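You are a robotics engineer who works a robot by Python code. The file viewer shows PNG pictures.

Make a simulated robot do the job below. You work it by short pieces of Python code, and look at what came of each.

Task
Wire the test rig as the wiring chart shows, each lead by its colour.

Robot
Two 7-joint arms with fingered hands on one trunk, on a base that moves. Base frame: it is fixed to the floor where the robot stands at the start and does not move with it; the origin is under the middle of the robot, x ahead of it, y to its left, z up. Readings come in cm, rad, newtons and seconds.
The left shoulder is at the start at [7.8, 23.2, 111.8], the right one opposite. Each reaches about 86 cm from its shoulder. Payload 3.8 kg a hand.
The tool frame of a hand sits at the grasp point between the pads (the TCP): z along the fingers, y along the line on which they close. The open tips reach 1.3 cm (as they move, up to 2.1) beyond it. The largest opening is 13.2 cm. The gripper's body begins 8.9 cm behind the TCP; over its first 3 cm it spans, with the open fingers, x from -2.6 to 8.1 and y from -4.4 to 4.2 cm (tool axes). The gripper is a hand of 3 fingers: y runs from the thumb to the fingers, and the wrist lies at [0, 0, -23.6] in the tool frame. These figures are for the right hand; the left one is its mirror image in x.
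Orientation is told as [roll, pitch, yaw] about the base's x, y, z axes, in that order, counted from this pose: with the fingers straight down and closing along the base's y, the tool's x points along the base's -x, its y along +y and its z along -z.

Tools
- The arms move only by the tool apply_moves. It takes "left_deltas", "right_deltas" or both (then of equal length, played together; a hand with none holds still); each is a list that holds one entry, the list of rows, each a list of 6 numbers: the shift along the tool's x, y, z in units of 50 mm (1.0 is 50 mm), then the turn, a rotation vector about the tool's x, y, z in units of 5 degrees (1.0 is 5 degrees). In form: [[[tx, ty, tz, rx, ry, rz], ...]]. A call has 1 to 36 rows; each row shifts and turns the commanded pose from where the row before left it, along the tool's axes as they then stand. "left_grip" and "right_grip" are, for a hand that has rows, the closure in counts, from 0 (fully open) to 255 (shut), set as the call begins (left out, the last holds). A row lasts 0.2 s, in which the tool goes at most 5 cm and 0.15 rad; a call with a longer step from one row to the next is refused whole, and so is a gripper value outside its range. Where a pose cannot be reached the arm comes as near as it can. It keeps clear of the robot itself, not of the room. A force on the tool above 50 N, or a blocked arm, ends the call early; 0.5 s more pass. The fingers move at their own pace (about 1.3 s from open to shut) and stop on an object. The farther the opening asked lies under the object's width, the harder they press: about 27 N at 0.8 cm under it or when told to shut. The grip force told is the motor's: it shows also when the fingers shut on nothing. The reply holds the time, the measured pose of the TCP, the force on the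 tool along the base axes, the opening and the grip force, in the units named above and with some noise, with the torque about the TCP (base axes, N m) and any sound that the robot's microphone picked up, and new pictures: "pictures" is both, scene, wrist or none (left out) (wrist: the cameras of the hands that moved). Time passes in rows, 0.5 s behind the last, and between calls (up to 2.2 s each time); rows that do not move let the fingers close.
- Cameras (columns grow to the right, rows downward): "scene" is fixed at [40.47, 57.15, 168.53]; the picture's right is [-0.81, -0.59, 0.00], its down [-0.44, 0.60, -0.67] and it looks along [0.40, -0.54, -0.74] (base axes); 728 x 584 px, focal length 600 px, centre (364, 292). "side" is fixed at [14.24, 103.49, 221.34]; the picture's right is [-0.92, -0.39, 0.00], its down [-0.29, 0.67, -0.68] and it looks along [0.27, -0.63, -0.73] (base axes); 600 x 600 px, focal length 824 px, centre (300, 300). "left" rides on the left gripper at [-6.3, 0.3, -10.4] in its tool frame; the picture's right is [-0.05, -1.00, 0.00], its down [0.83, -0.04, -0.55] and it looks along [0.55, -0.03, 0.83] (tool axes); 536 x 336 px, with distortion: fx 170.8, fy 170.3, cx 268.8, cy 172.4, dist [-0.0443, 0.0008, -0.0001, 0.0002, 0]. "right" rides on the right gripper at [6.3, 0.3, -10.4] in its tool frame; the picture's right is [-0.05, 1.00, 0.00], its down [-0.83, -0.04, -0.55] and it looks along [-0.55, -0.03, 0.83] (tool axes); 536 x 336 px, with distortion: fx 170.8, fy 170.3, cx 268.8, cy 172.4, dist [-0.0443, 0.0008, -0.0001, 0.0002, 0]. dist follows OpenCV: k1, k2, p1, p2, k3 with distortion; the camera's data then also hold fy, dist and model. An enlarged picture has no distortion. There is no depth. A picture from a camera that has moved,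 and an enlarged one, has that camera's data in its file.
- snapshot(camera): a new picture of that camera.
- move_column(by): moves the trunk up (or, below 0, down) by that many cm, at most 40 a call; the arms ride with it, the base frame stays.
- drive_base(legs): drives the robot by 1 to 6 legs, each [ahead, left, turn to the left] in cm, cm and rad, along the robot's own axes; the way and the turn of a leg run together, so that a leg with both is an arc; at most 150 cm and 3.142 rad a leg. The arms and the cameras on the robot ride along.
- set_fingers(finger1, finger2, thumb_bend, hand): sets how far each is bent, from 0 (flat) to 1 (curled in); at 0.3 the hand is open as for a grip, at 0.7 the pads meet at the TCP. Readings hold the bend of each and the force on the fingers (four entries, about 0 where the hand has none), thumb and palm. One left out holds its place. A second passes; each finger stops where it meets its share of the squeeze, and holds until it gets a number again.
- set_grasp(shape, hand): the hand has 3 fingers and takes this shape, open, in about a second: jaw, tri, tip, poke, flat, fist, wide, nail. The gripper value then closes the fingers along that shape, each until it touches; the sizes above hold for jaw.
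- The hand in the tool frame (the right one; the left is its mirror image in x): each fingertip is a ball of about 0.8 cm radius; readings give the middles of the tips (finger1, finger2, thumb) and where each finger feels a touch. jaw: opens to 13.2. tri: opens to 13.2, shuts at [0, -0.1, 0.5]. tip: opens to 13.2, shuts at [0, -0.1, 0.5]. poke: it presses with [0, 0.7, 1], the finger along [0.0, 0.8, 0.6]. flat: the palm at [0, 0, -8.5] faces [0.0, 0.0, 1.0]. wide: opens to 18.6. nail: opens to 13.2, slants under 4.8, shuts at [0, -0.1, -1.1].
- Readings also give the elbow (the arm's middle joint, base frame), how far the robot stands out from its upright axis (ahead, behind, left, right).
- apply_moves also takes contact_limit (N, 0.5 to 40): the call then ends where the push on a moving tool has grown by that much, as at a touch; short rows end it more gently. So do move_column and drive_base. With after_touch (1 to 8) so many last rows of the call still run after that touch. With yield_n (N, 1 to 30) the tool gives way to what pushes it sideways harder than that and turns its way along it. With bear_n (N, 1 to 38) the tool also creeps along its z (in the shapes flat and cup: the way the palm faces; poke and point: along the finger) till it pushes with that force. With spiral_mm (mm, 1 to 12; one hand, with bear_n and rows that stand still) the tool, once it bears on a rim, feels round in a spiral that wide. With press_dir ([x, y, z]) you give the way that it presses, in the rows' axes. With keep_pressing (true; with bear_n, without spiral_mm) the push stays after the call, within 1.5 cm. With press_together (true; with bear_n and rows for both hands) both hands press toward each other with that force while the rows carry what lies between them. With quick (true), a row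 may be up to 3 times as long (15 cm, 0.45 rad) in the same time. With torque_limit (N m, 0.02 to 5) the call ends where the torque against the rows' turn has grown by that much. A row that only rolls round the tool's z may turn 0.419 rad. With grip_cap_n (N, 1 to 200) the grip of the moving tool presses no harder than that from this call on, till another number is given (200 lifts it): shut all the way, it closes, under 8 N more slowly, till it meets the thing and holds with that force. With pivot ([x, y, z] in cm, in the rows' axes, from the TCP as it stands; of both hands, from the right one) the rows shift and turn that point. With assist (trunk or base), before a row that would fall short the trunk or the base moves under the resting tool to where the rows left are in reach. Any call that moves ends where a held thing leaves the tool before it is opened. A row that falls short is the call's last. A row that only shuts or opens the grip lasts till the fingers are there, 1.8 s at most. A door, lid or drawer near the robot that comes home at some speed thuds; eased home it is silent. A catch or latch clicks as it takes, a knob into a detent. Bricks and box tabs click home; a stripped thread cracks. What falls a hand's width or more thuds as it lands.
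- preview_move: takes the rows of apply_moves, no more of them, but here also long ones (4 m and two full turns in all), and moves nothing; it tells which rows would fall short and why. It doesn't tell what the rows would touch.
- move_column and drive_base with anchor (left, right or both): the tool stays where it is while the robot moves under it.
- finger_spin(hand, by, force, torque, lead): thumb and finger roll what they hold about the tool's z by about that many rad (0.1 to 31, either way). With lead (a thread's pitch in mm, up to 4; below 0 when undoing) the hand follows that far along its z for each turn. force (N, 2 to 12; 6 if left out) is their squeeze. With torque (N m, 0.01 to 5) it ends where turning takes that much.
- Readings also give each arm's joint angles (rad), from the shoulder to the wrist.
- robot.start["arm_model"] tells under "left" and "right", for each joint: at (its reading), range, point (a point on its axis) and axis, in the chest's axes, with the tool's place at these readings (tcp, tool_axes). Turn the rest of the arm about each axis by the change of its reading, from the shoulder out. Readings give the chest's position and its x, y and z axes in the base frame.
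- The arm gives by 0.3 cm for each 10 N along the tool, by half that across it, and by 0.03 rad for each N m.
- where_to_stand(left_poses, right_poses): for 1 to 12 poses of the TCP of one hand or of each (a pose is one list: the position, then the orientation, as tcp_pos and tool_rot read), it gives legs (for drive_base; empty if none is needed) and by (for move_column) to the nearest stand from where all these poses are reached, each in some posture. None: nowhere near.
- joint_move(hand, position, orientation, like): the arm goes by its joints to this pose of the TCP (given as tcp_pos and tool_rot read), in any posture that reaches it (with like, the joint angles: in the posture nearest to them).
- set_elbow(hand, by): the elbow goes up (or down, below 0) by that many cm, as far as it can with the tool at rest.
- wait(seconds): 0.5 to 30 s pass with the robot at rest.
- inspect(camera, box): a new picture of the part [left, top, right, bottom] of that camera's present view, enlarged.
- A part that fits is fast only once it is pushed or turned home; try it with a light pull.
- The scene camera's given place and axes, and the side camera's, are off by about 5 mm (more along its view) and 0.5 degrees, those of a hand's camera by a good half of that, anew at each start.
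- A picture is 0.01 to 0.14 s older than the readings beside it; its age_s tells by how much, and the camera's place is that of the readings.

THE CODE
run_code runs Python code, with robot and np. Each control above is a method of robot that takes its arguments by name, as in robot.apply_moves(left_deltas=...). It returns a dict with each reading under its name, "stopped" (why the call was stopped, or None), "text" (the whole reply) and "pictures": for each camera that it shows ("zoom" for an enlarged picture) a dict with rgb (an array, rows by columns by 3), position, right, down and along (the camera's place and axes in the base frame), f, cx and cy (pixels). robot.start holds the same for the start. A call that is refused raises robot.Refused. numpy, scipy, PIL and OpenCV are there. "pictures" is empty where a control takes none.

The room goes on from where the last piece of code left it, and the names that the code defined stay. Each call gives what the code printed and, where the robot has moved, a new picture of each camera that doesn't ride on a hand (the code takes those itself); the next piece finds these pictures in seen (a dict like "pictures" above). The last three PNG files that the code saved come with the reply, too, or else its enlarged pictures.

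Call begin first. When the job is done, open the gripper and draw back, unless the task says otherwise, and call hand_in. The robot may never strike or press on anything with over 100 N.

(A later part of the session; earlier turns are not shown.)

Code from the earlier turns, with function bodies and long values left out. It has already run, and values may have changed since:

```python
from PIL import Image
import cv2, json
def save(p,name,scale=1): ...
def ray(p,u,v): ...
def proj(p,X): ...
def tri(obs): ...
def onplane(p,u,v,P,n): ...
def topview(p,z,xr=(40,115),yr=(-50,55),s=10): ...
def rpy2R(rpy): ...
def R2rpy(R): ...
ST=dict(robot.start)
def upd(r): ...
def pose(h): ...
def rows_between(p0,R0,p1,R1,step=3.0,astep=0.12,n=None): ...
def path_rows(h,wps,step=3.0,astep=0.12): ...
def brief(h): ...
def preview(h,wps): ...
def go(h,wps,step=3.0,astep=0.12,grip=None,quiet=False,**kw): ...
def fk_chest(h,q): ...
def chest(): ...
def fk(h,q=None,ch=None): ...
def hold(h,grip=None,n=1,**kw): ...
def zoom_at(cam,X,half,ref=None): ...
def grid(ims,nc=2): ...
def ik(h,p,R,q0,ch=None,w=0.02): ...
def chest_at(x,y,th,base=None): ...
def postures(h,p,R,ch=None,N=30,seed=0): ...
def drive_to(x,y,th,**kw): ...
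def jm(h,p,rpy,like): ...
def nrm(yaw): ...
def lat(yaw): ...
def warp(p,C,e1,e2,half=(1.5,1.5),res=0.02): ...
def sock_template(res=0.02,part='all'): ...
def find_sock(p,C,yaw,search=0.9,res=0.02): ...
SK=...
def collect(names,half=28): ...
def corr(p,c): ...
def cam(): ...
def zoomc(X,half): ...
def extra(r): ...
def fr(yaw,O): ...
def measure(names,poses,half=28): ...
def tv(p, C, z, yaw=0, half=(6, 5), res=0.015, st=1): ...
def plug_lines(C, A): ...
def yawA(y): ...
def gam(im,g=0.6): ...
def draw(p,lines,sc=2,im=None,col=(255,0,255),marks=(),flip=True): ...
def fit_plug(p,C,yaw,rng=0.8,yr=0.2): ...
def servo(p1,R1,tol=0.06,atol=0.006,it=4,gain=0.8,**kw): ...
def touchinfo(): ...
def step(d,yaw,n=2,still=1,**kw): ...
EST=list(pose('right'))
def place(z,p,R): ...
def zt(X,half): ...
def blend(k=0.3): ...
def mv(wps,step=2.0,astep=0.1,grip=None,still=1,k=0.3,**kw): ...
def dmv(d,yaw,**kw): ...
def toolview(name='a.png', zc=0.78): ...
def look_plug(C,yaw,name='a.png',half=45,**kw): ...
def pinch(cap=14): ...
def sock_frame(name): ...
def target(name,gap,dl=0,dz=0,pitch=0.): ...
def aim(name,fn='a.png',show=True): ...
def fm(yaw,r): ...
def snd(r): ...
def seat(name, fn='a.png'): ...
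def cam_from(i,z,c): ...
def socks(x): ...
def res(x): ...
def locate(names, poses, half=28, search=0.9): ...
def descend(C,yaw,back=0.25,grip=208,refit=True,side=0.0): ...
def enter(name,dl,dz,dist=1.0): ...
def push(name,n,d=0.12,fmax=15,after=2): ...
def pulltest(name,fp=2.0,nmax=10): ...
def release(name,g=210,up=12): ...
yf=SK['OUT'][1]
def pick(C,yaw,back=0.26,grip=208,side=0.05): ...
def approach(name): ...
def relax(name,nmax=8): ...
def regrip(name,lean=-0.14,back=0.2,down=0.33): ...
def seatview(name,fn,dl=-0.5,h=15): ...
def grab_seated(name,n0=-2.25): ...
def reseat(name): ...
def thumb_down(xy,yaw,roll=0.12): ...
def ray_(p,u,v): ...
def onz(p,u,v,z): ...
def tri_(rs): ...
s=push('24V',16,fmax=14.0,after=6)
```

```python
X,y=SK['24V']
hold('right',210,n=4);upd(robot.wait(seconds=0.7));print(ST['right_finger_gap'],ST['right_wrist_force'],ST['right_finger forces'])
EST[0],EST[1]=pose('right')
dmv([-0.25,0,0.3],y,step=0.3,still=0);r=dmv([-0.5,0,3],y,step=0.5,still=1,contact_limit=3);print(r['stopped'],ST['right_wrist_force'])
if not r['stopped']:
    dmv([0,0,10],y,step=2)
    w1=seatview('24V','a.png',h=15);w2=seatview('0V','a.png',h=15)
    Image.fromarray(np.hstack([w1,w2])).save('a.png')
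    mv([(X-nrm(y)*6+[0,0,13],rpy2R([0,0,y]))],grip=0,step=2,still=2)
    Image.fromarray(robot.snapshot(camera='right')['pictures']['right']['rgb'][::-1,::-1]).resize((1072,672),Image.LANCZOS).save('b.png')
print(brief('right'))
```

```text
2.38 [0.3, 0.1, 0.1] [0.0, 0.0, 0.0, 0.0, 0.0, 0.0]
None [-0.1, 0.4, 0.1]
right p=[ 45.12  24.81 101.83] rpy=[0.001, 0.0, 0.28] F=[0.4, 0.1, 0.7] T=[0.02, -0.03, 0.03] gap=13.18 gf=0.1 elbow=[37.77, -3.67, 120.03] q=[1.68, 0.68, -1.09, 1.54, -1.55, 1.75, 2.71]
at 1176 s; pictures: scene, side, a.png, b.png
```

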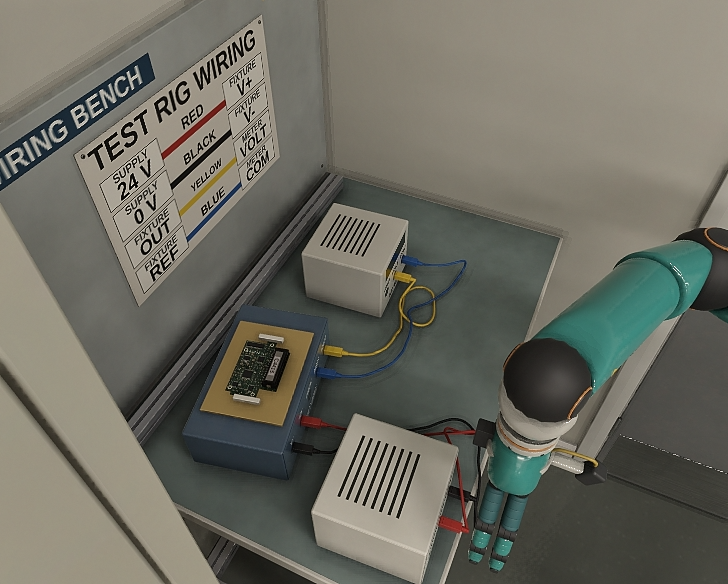

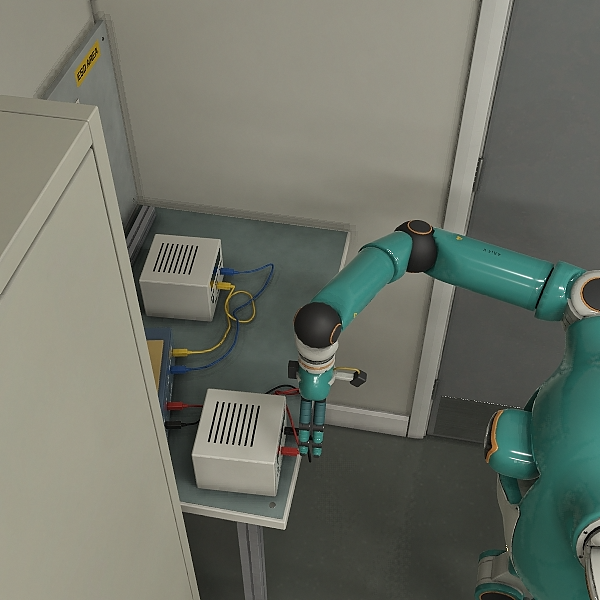

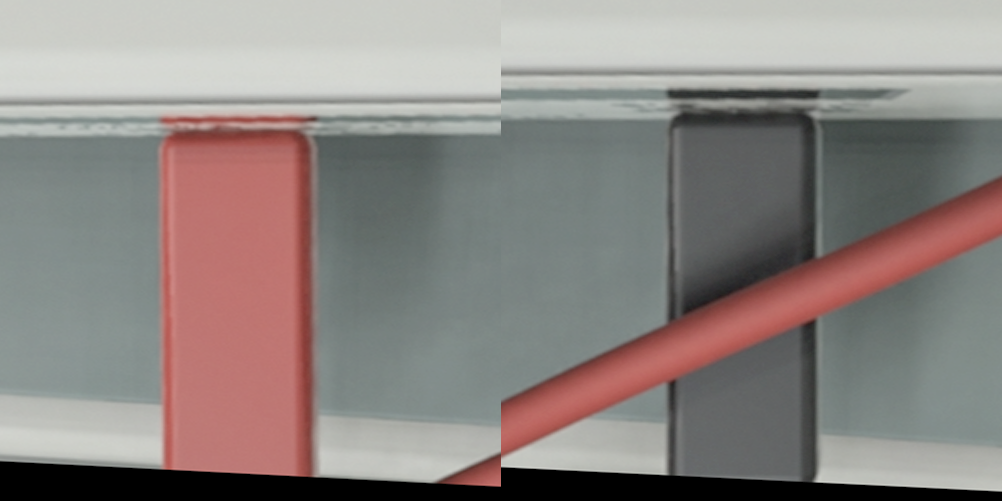

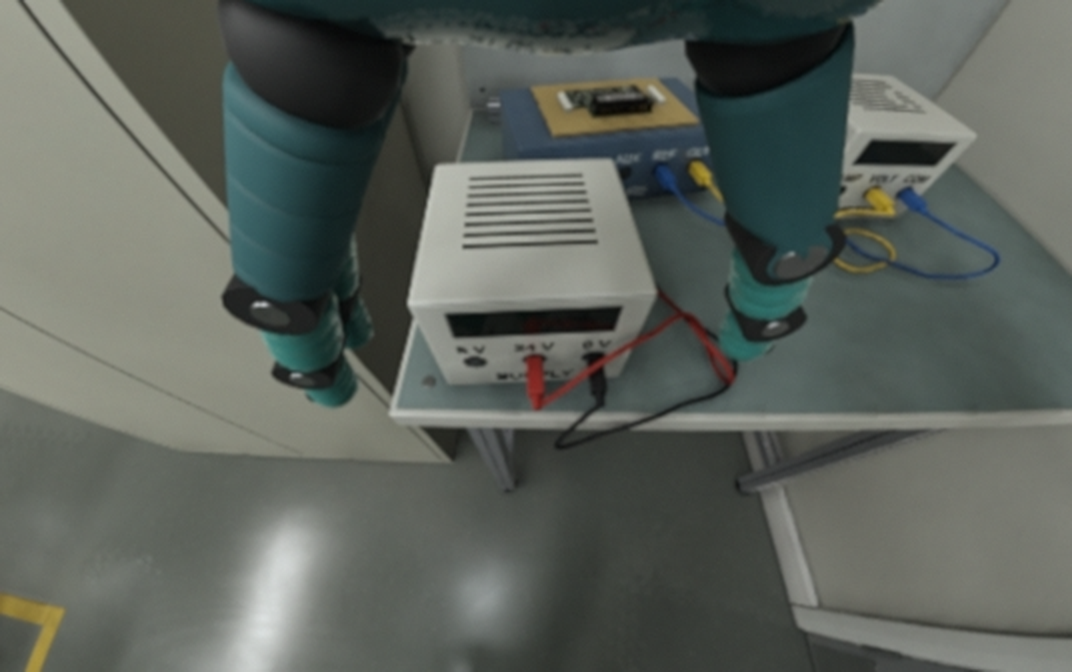

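```python
print({k:(np.round(v[0],2).tolist(),round(v[1],3)) for k,v in SK.items()})
mv([([47,18,107],rpy2R([0,0,0.3]))],step=2,grip=120,still=1)
drive_to(19.5,20,0.2);EST[0],EST[1]=pose('right');print(brief('right'))
if 'V-' not in SK: SK['V-']=(SK['V+'][0]+lat(yf)*4.5,yf)
ws=[]
for nm in ['V-','V+','REF','OUT','VOLT','COM']:
    w=seatview(nm,'a.png',h=15).copy();cv2.putText(w,nm,(10,40),cv2.FONT_HERSHEY_SIMPLEX,1.2,(255,255,0),2);ws.append(w);print(nm,ST['right_wrist_force'],ST['right_elbow'])
Image.fromarray(np.vstack([np.hstack(ws[:3]),np.hstack(ws[3:])])).save('a.png')
```

```text
{'OUT': ([81.12, 13.7, 89.07], 0.431), 'REF': ([79.24, 17.79, 89.07], 0.431), 'AUX': ([77.36, 21.88, 89.07], 0.431), 'V+': ([75.48, 25.97, 89.07], 0.431), 'COM': ([82.84, -11.6, 89.07], 0.285), 'VOLT': ([81.58, -7.28, 89.07], 0.285), 'AMP': ([80.31, -2.96, 89.07], 0.285), 'V-': ([73.6, 30.06, 89.07], 0.431), '24V': ([50.92, 26.47, 89.07], 0.282), '0V': ([52.17, 22.15, 89.07], 0.282), '5V': ([49.67, 30.79, 89.07], 0.282)}
drive None [19.27, 20.53, 0.209] 
right p=[ 69.02  18.82 107.04] rpy=[0.0, -0.003, 0.3] F=[0.4, 0.8, 0.5] T=[0.0, 0.04, -0.01] gap=6.97 gf=0.0 elbow=[58.74, -8.87, 124.91] q=[1.77, 0.89, -1.16, 1.58, -1.4, 1.74, 2.58]
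V- [-0.4, 0.8, -0.1] [54.35, 15.33, 123.78]
V+ [-0.2, 0.2, 0.3] [56.82, 10.97, 123.8]
REF [-0.7, 0.5, 0.2] [58.75, 5.82, 123.74]
OUT [0.9, 0.8, 0.1] [58.34, 7.92, 123.73]
VOLT [-0.1, 0.1, -0.1] [58.36, -11.29, 123.4]
COM [0.7, -0.5, 0.2] [59.24, -7.53, 123.46]
at 1189 s; pictures: scene, side, a.png
```

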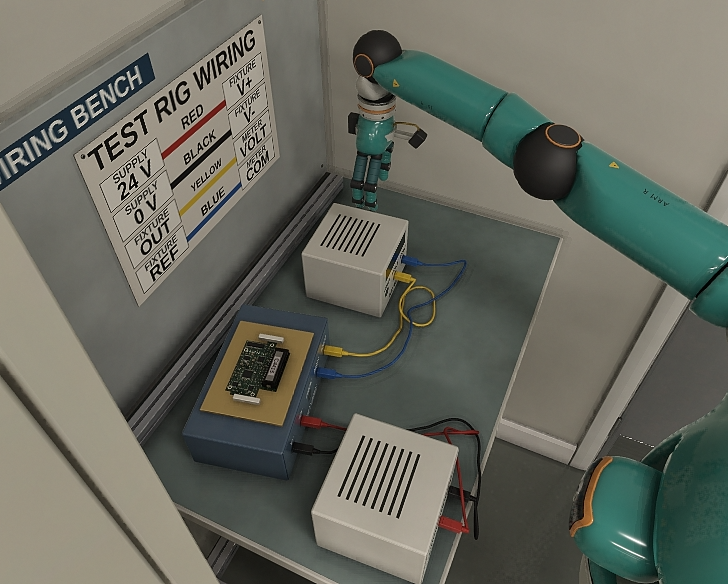

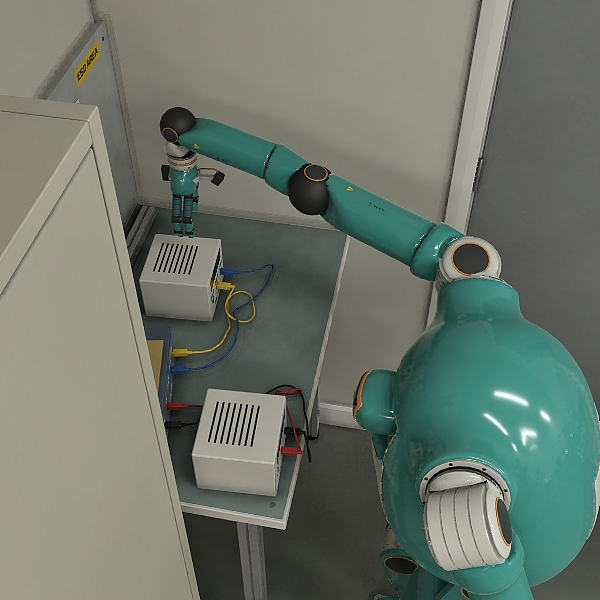

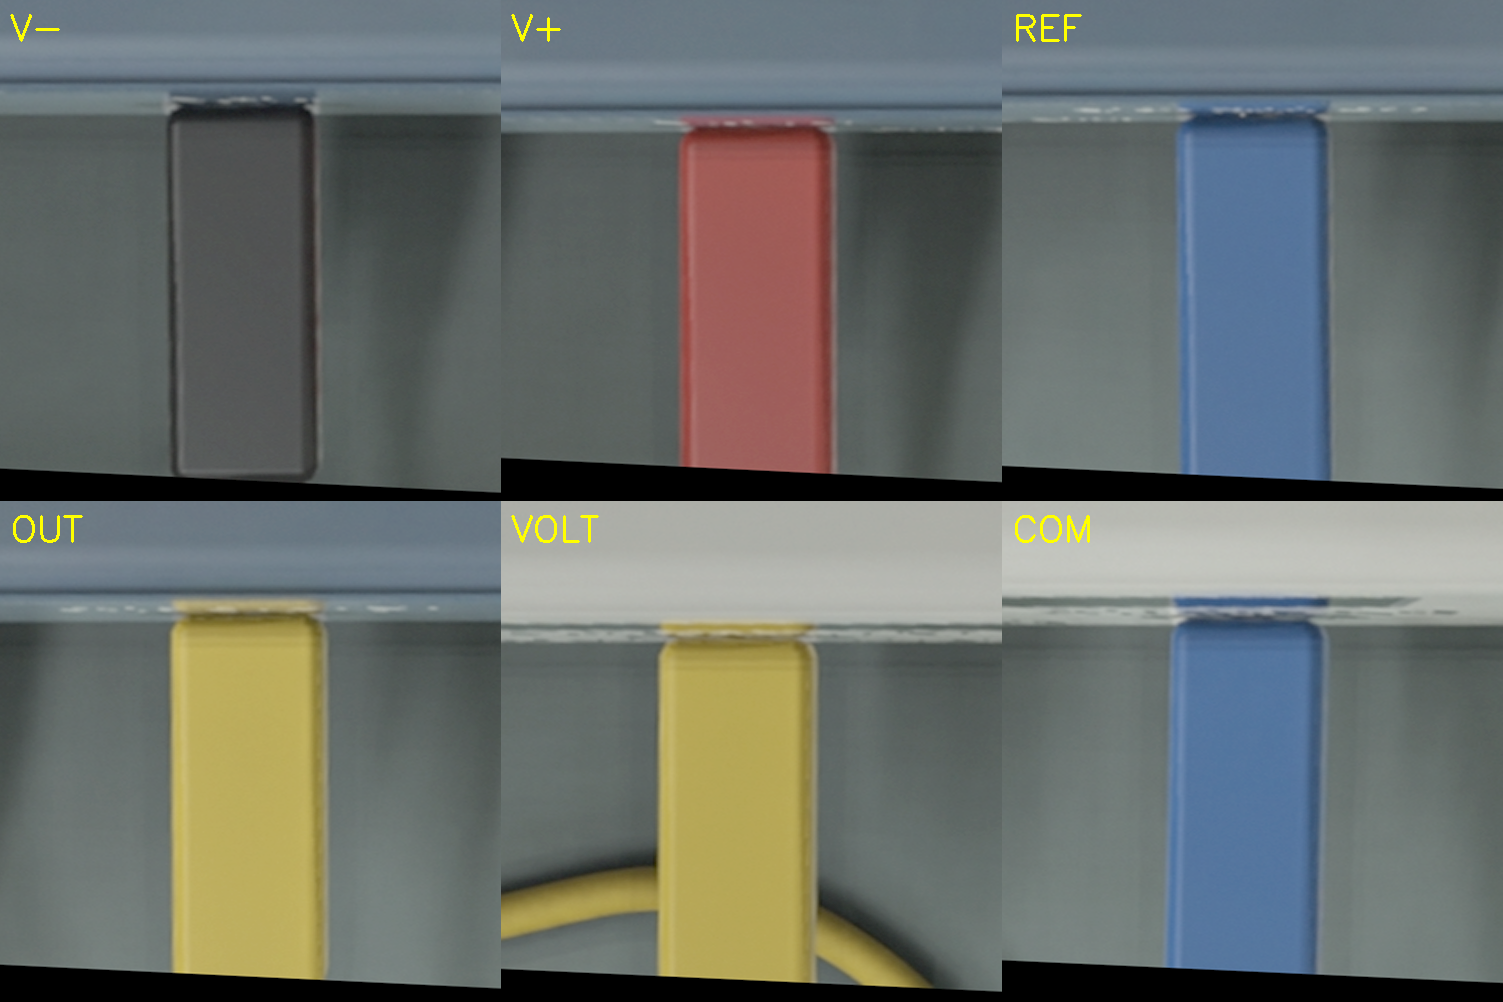

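```python
X,y=SK['AUX']
mv([([76,8,106],rpy2R([0,0,0.35])),(X-nrm(y)*1.5+[0,0,14],rpy2R([0,0,y]))],step=2.5,grip=0,still=3)
Image.fromarray(robot.snapshot(camera='right')['pictures']['right']['rgb'][::-1,::-1]).resize((1072,672),Image.LANCZOS).save('b.png')
mv([([66,5,110],rpy2R([0,0,0.3])),([60,-8,110],rpy2R([0,0,0.2]))],step=2.5,grip=0,still=1)
drive_to(0,17,0.2);EST[0],EST[1]=pose('right');print(brief('right'));print(brief('left'))
upd(robot.wait(seconds=3))
P0=robot.start['pictures']['scene'];P1=robot.snapshot(camera='scene')['pictures']['scene']
def topw(p,C,z,half,res=0.05): return cv2.cvtColor(np.ascontiguousarray(warp(p,np.array([C[0],C[1],z]),np.array([0,-1.,0]),np.array([-1.,0,0]),half,res)).astype(np.uint8),cv2.COLOR_RGB2GRAY)
for nm,uv,z in [('fixture',(257,369),95.0),('supply',(380,477),96.2),('meter',(349,235),96.2)]:
    C=onz(P1,*uv,z);t=topw(P1,C,z,(4,4));im=topw(P0,C,z,(11,11))
    m=cv2.matchTemplate(im,t,cv2.TM_CCOEFF_NORMED);_,sc,_,(u,v)=cv2.minMaxLoc(m)
    d=np.array([(v-140)*0.05,(u-140)*0.05]);print(nm,'shift',d,round(float(np.linalg.norm(d)),2),'score',round(sc,2))
Image.fromarray(np.hstack([P0['rgb'],P1['rgb']])).save('a.png')
```

```text
drive None [0.01, 16.44, 0.21] 
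right p=[ 40.65 -11.55 110.15] rpy=[-0.005, 0.005, 0.195] F=[1.1, -0.3, 0.8] T=[-0.03, 0.02, 0.0] gap=13.1 gf=0.0 elbow=[21.3, -33.54, 128.9] q=[1.65, 1.79, -1.12, 2.09, -1.16, 1.7, 2.32]
left p=[-1.12 63.52 44.26] rpy=[0.145, -0.215, 0.413] F=[0.0, 0.9, 0.0] T=[-0.01, 0.01, -0.03] gap=13.17 gf=0.1 elbow=[-17.9, 41.22, 87.78] q=[-0.32, 0.08, 0.39, 1.28, -2.86, 0.64, -1.93]
fixture shift [3.7  1.75] 4.09 score 0.83
supply shift [0. 0.] 0.0 score 0.99
meter shift [ 0.05 -0.1 ] 0.11 score 0.99
at 1201 s; pictures: scene, side, b.png, a.png
```

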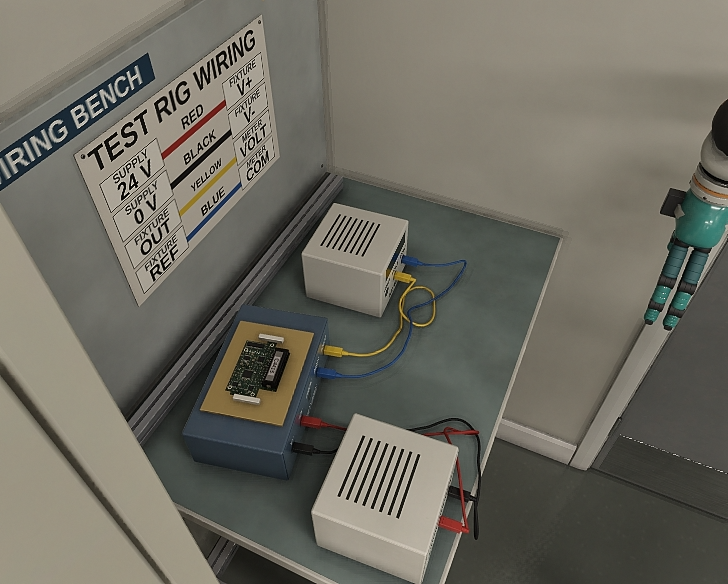

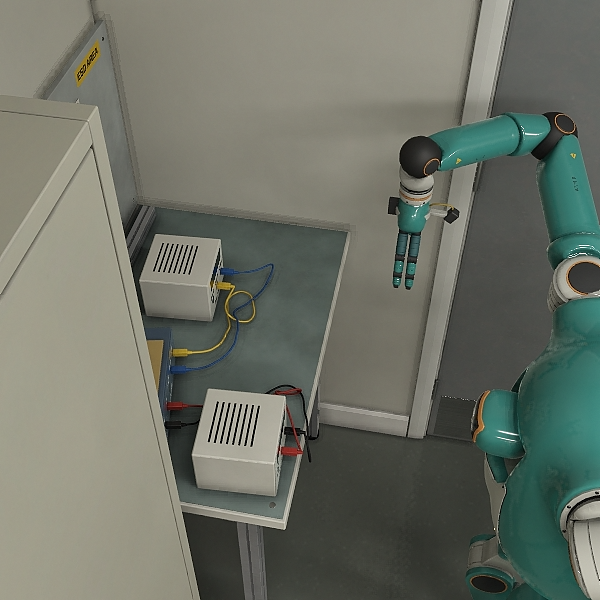

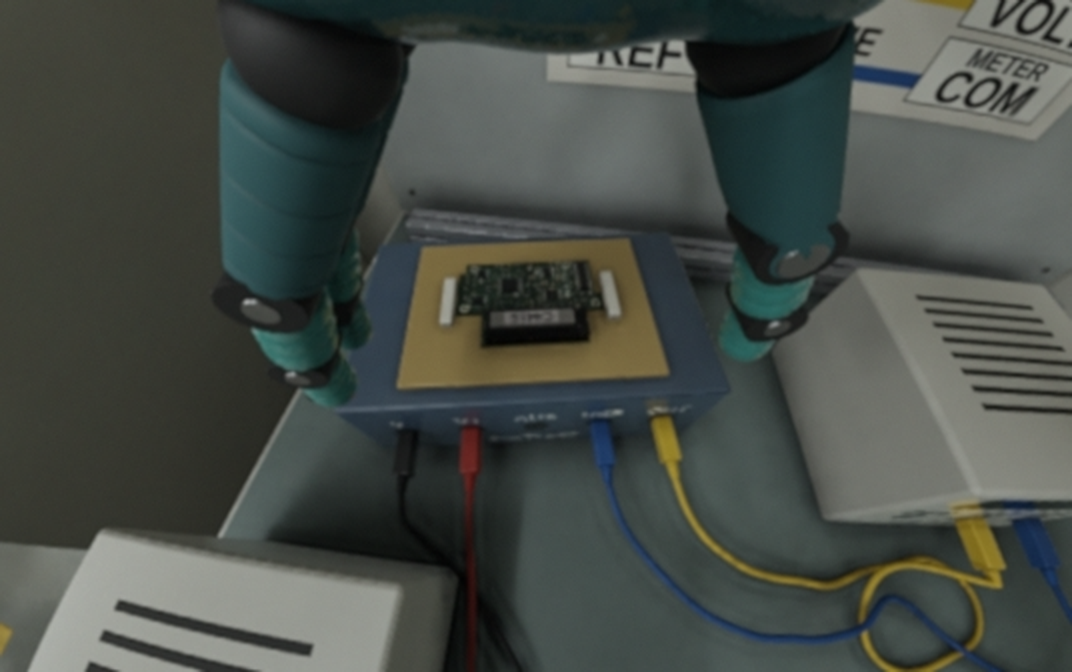

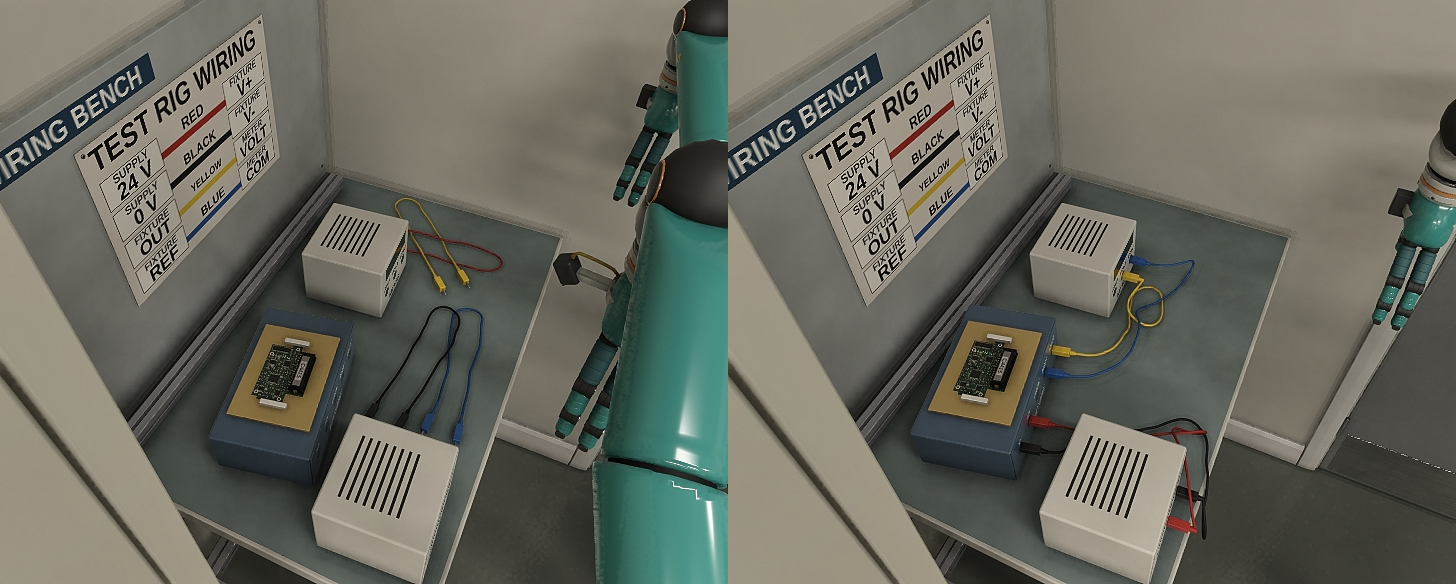

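Request:
hand_in()

```text
Handed in.
```

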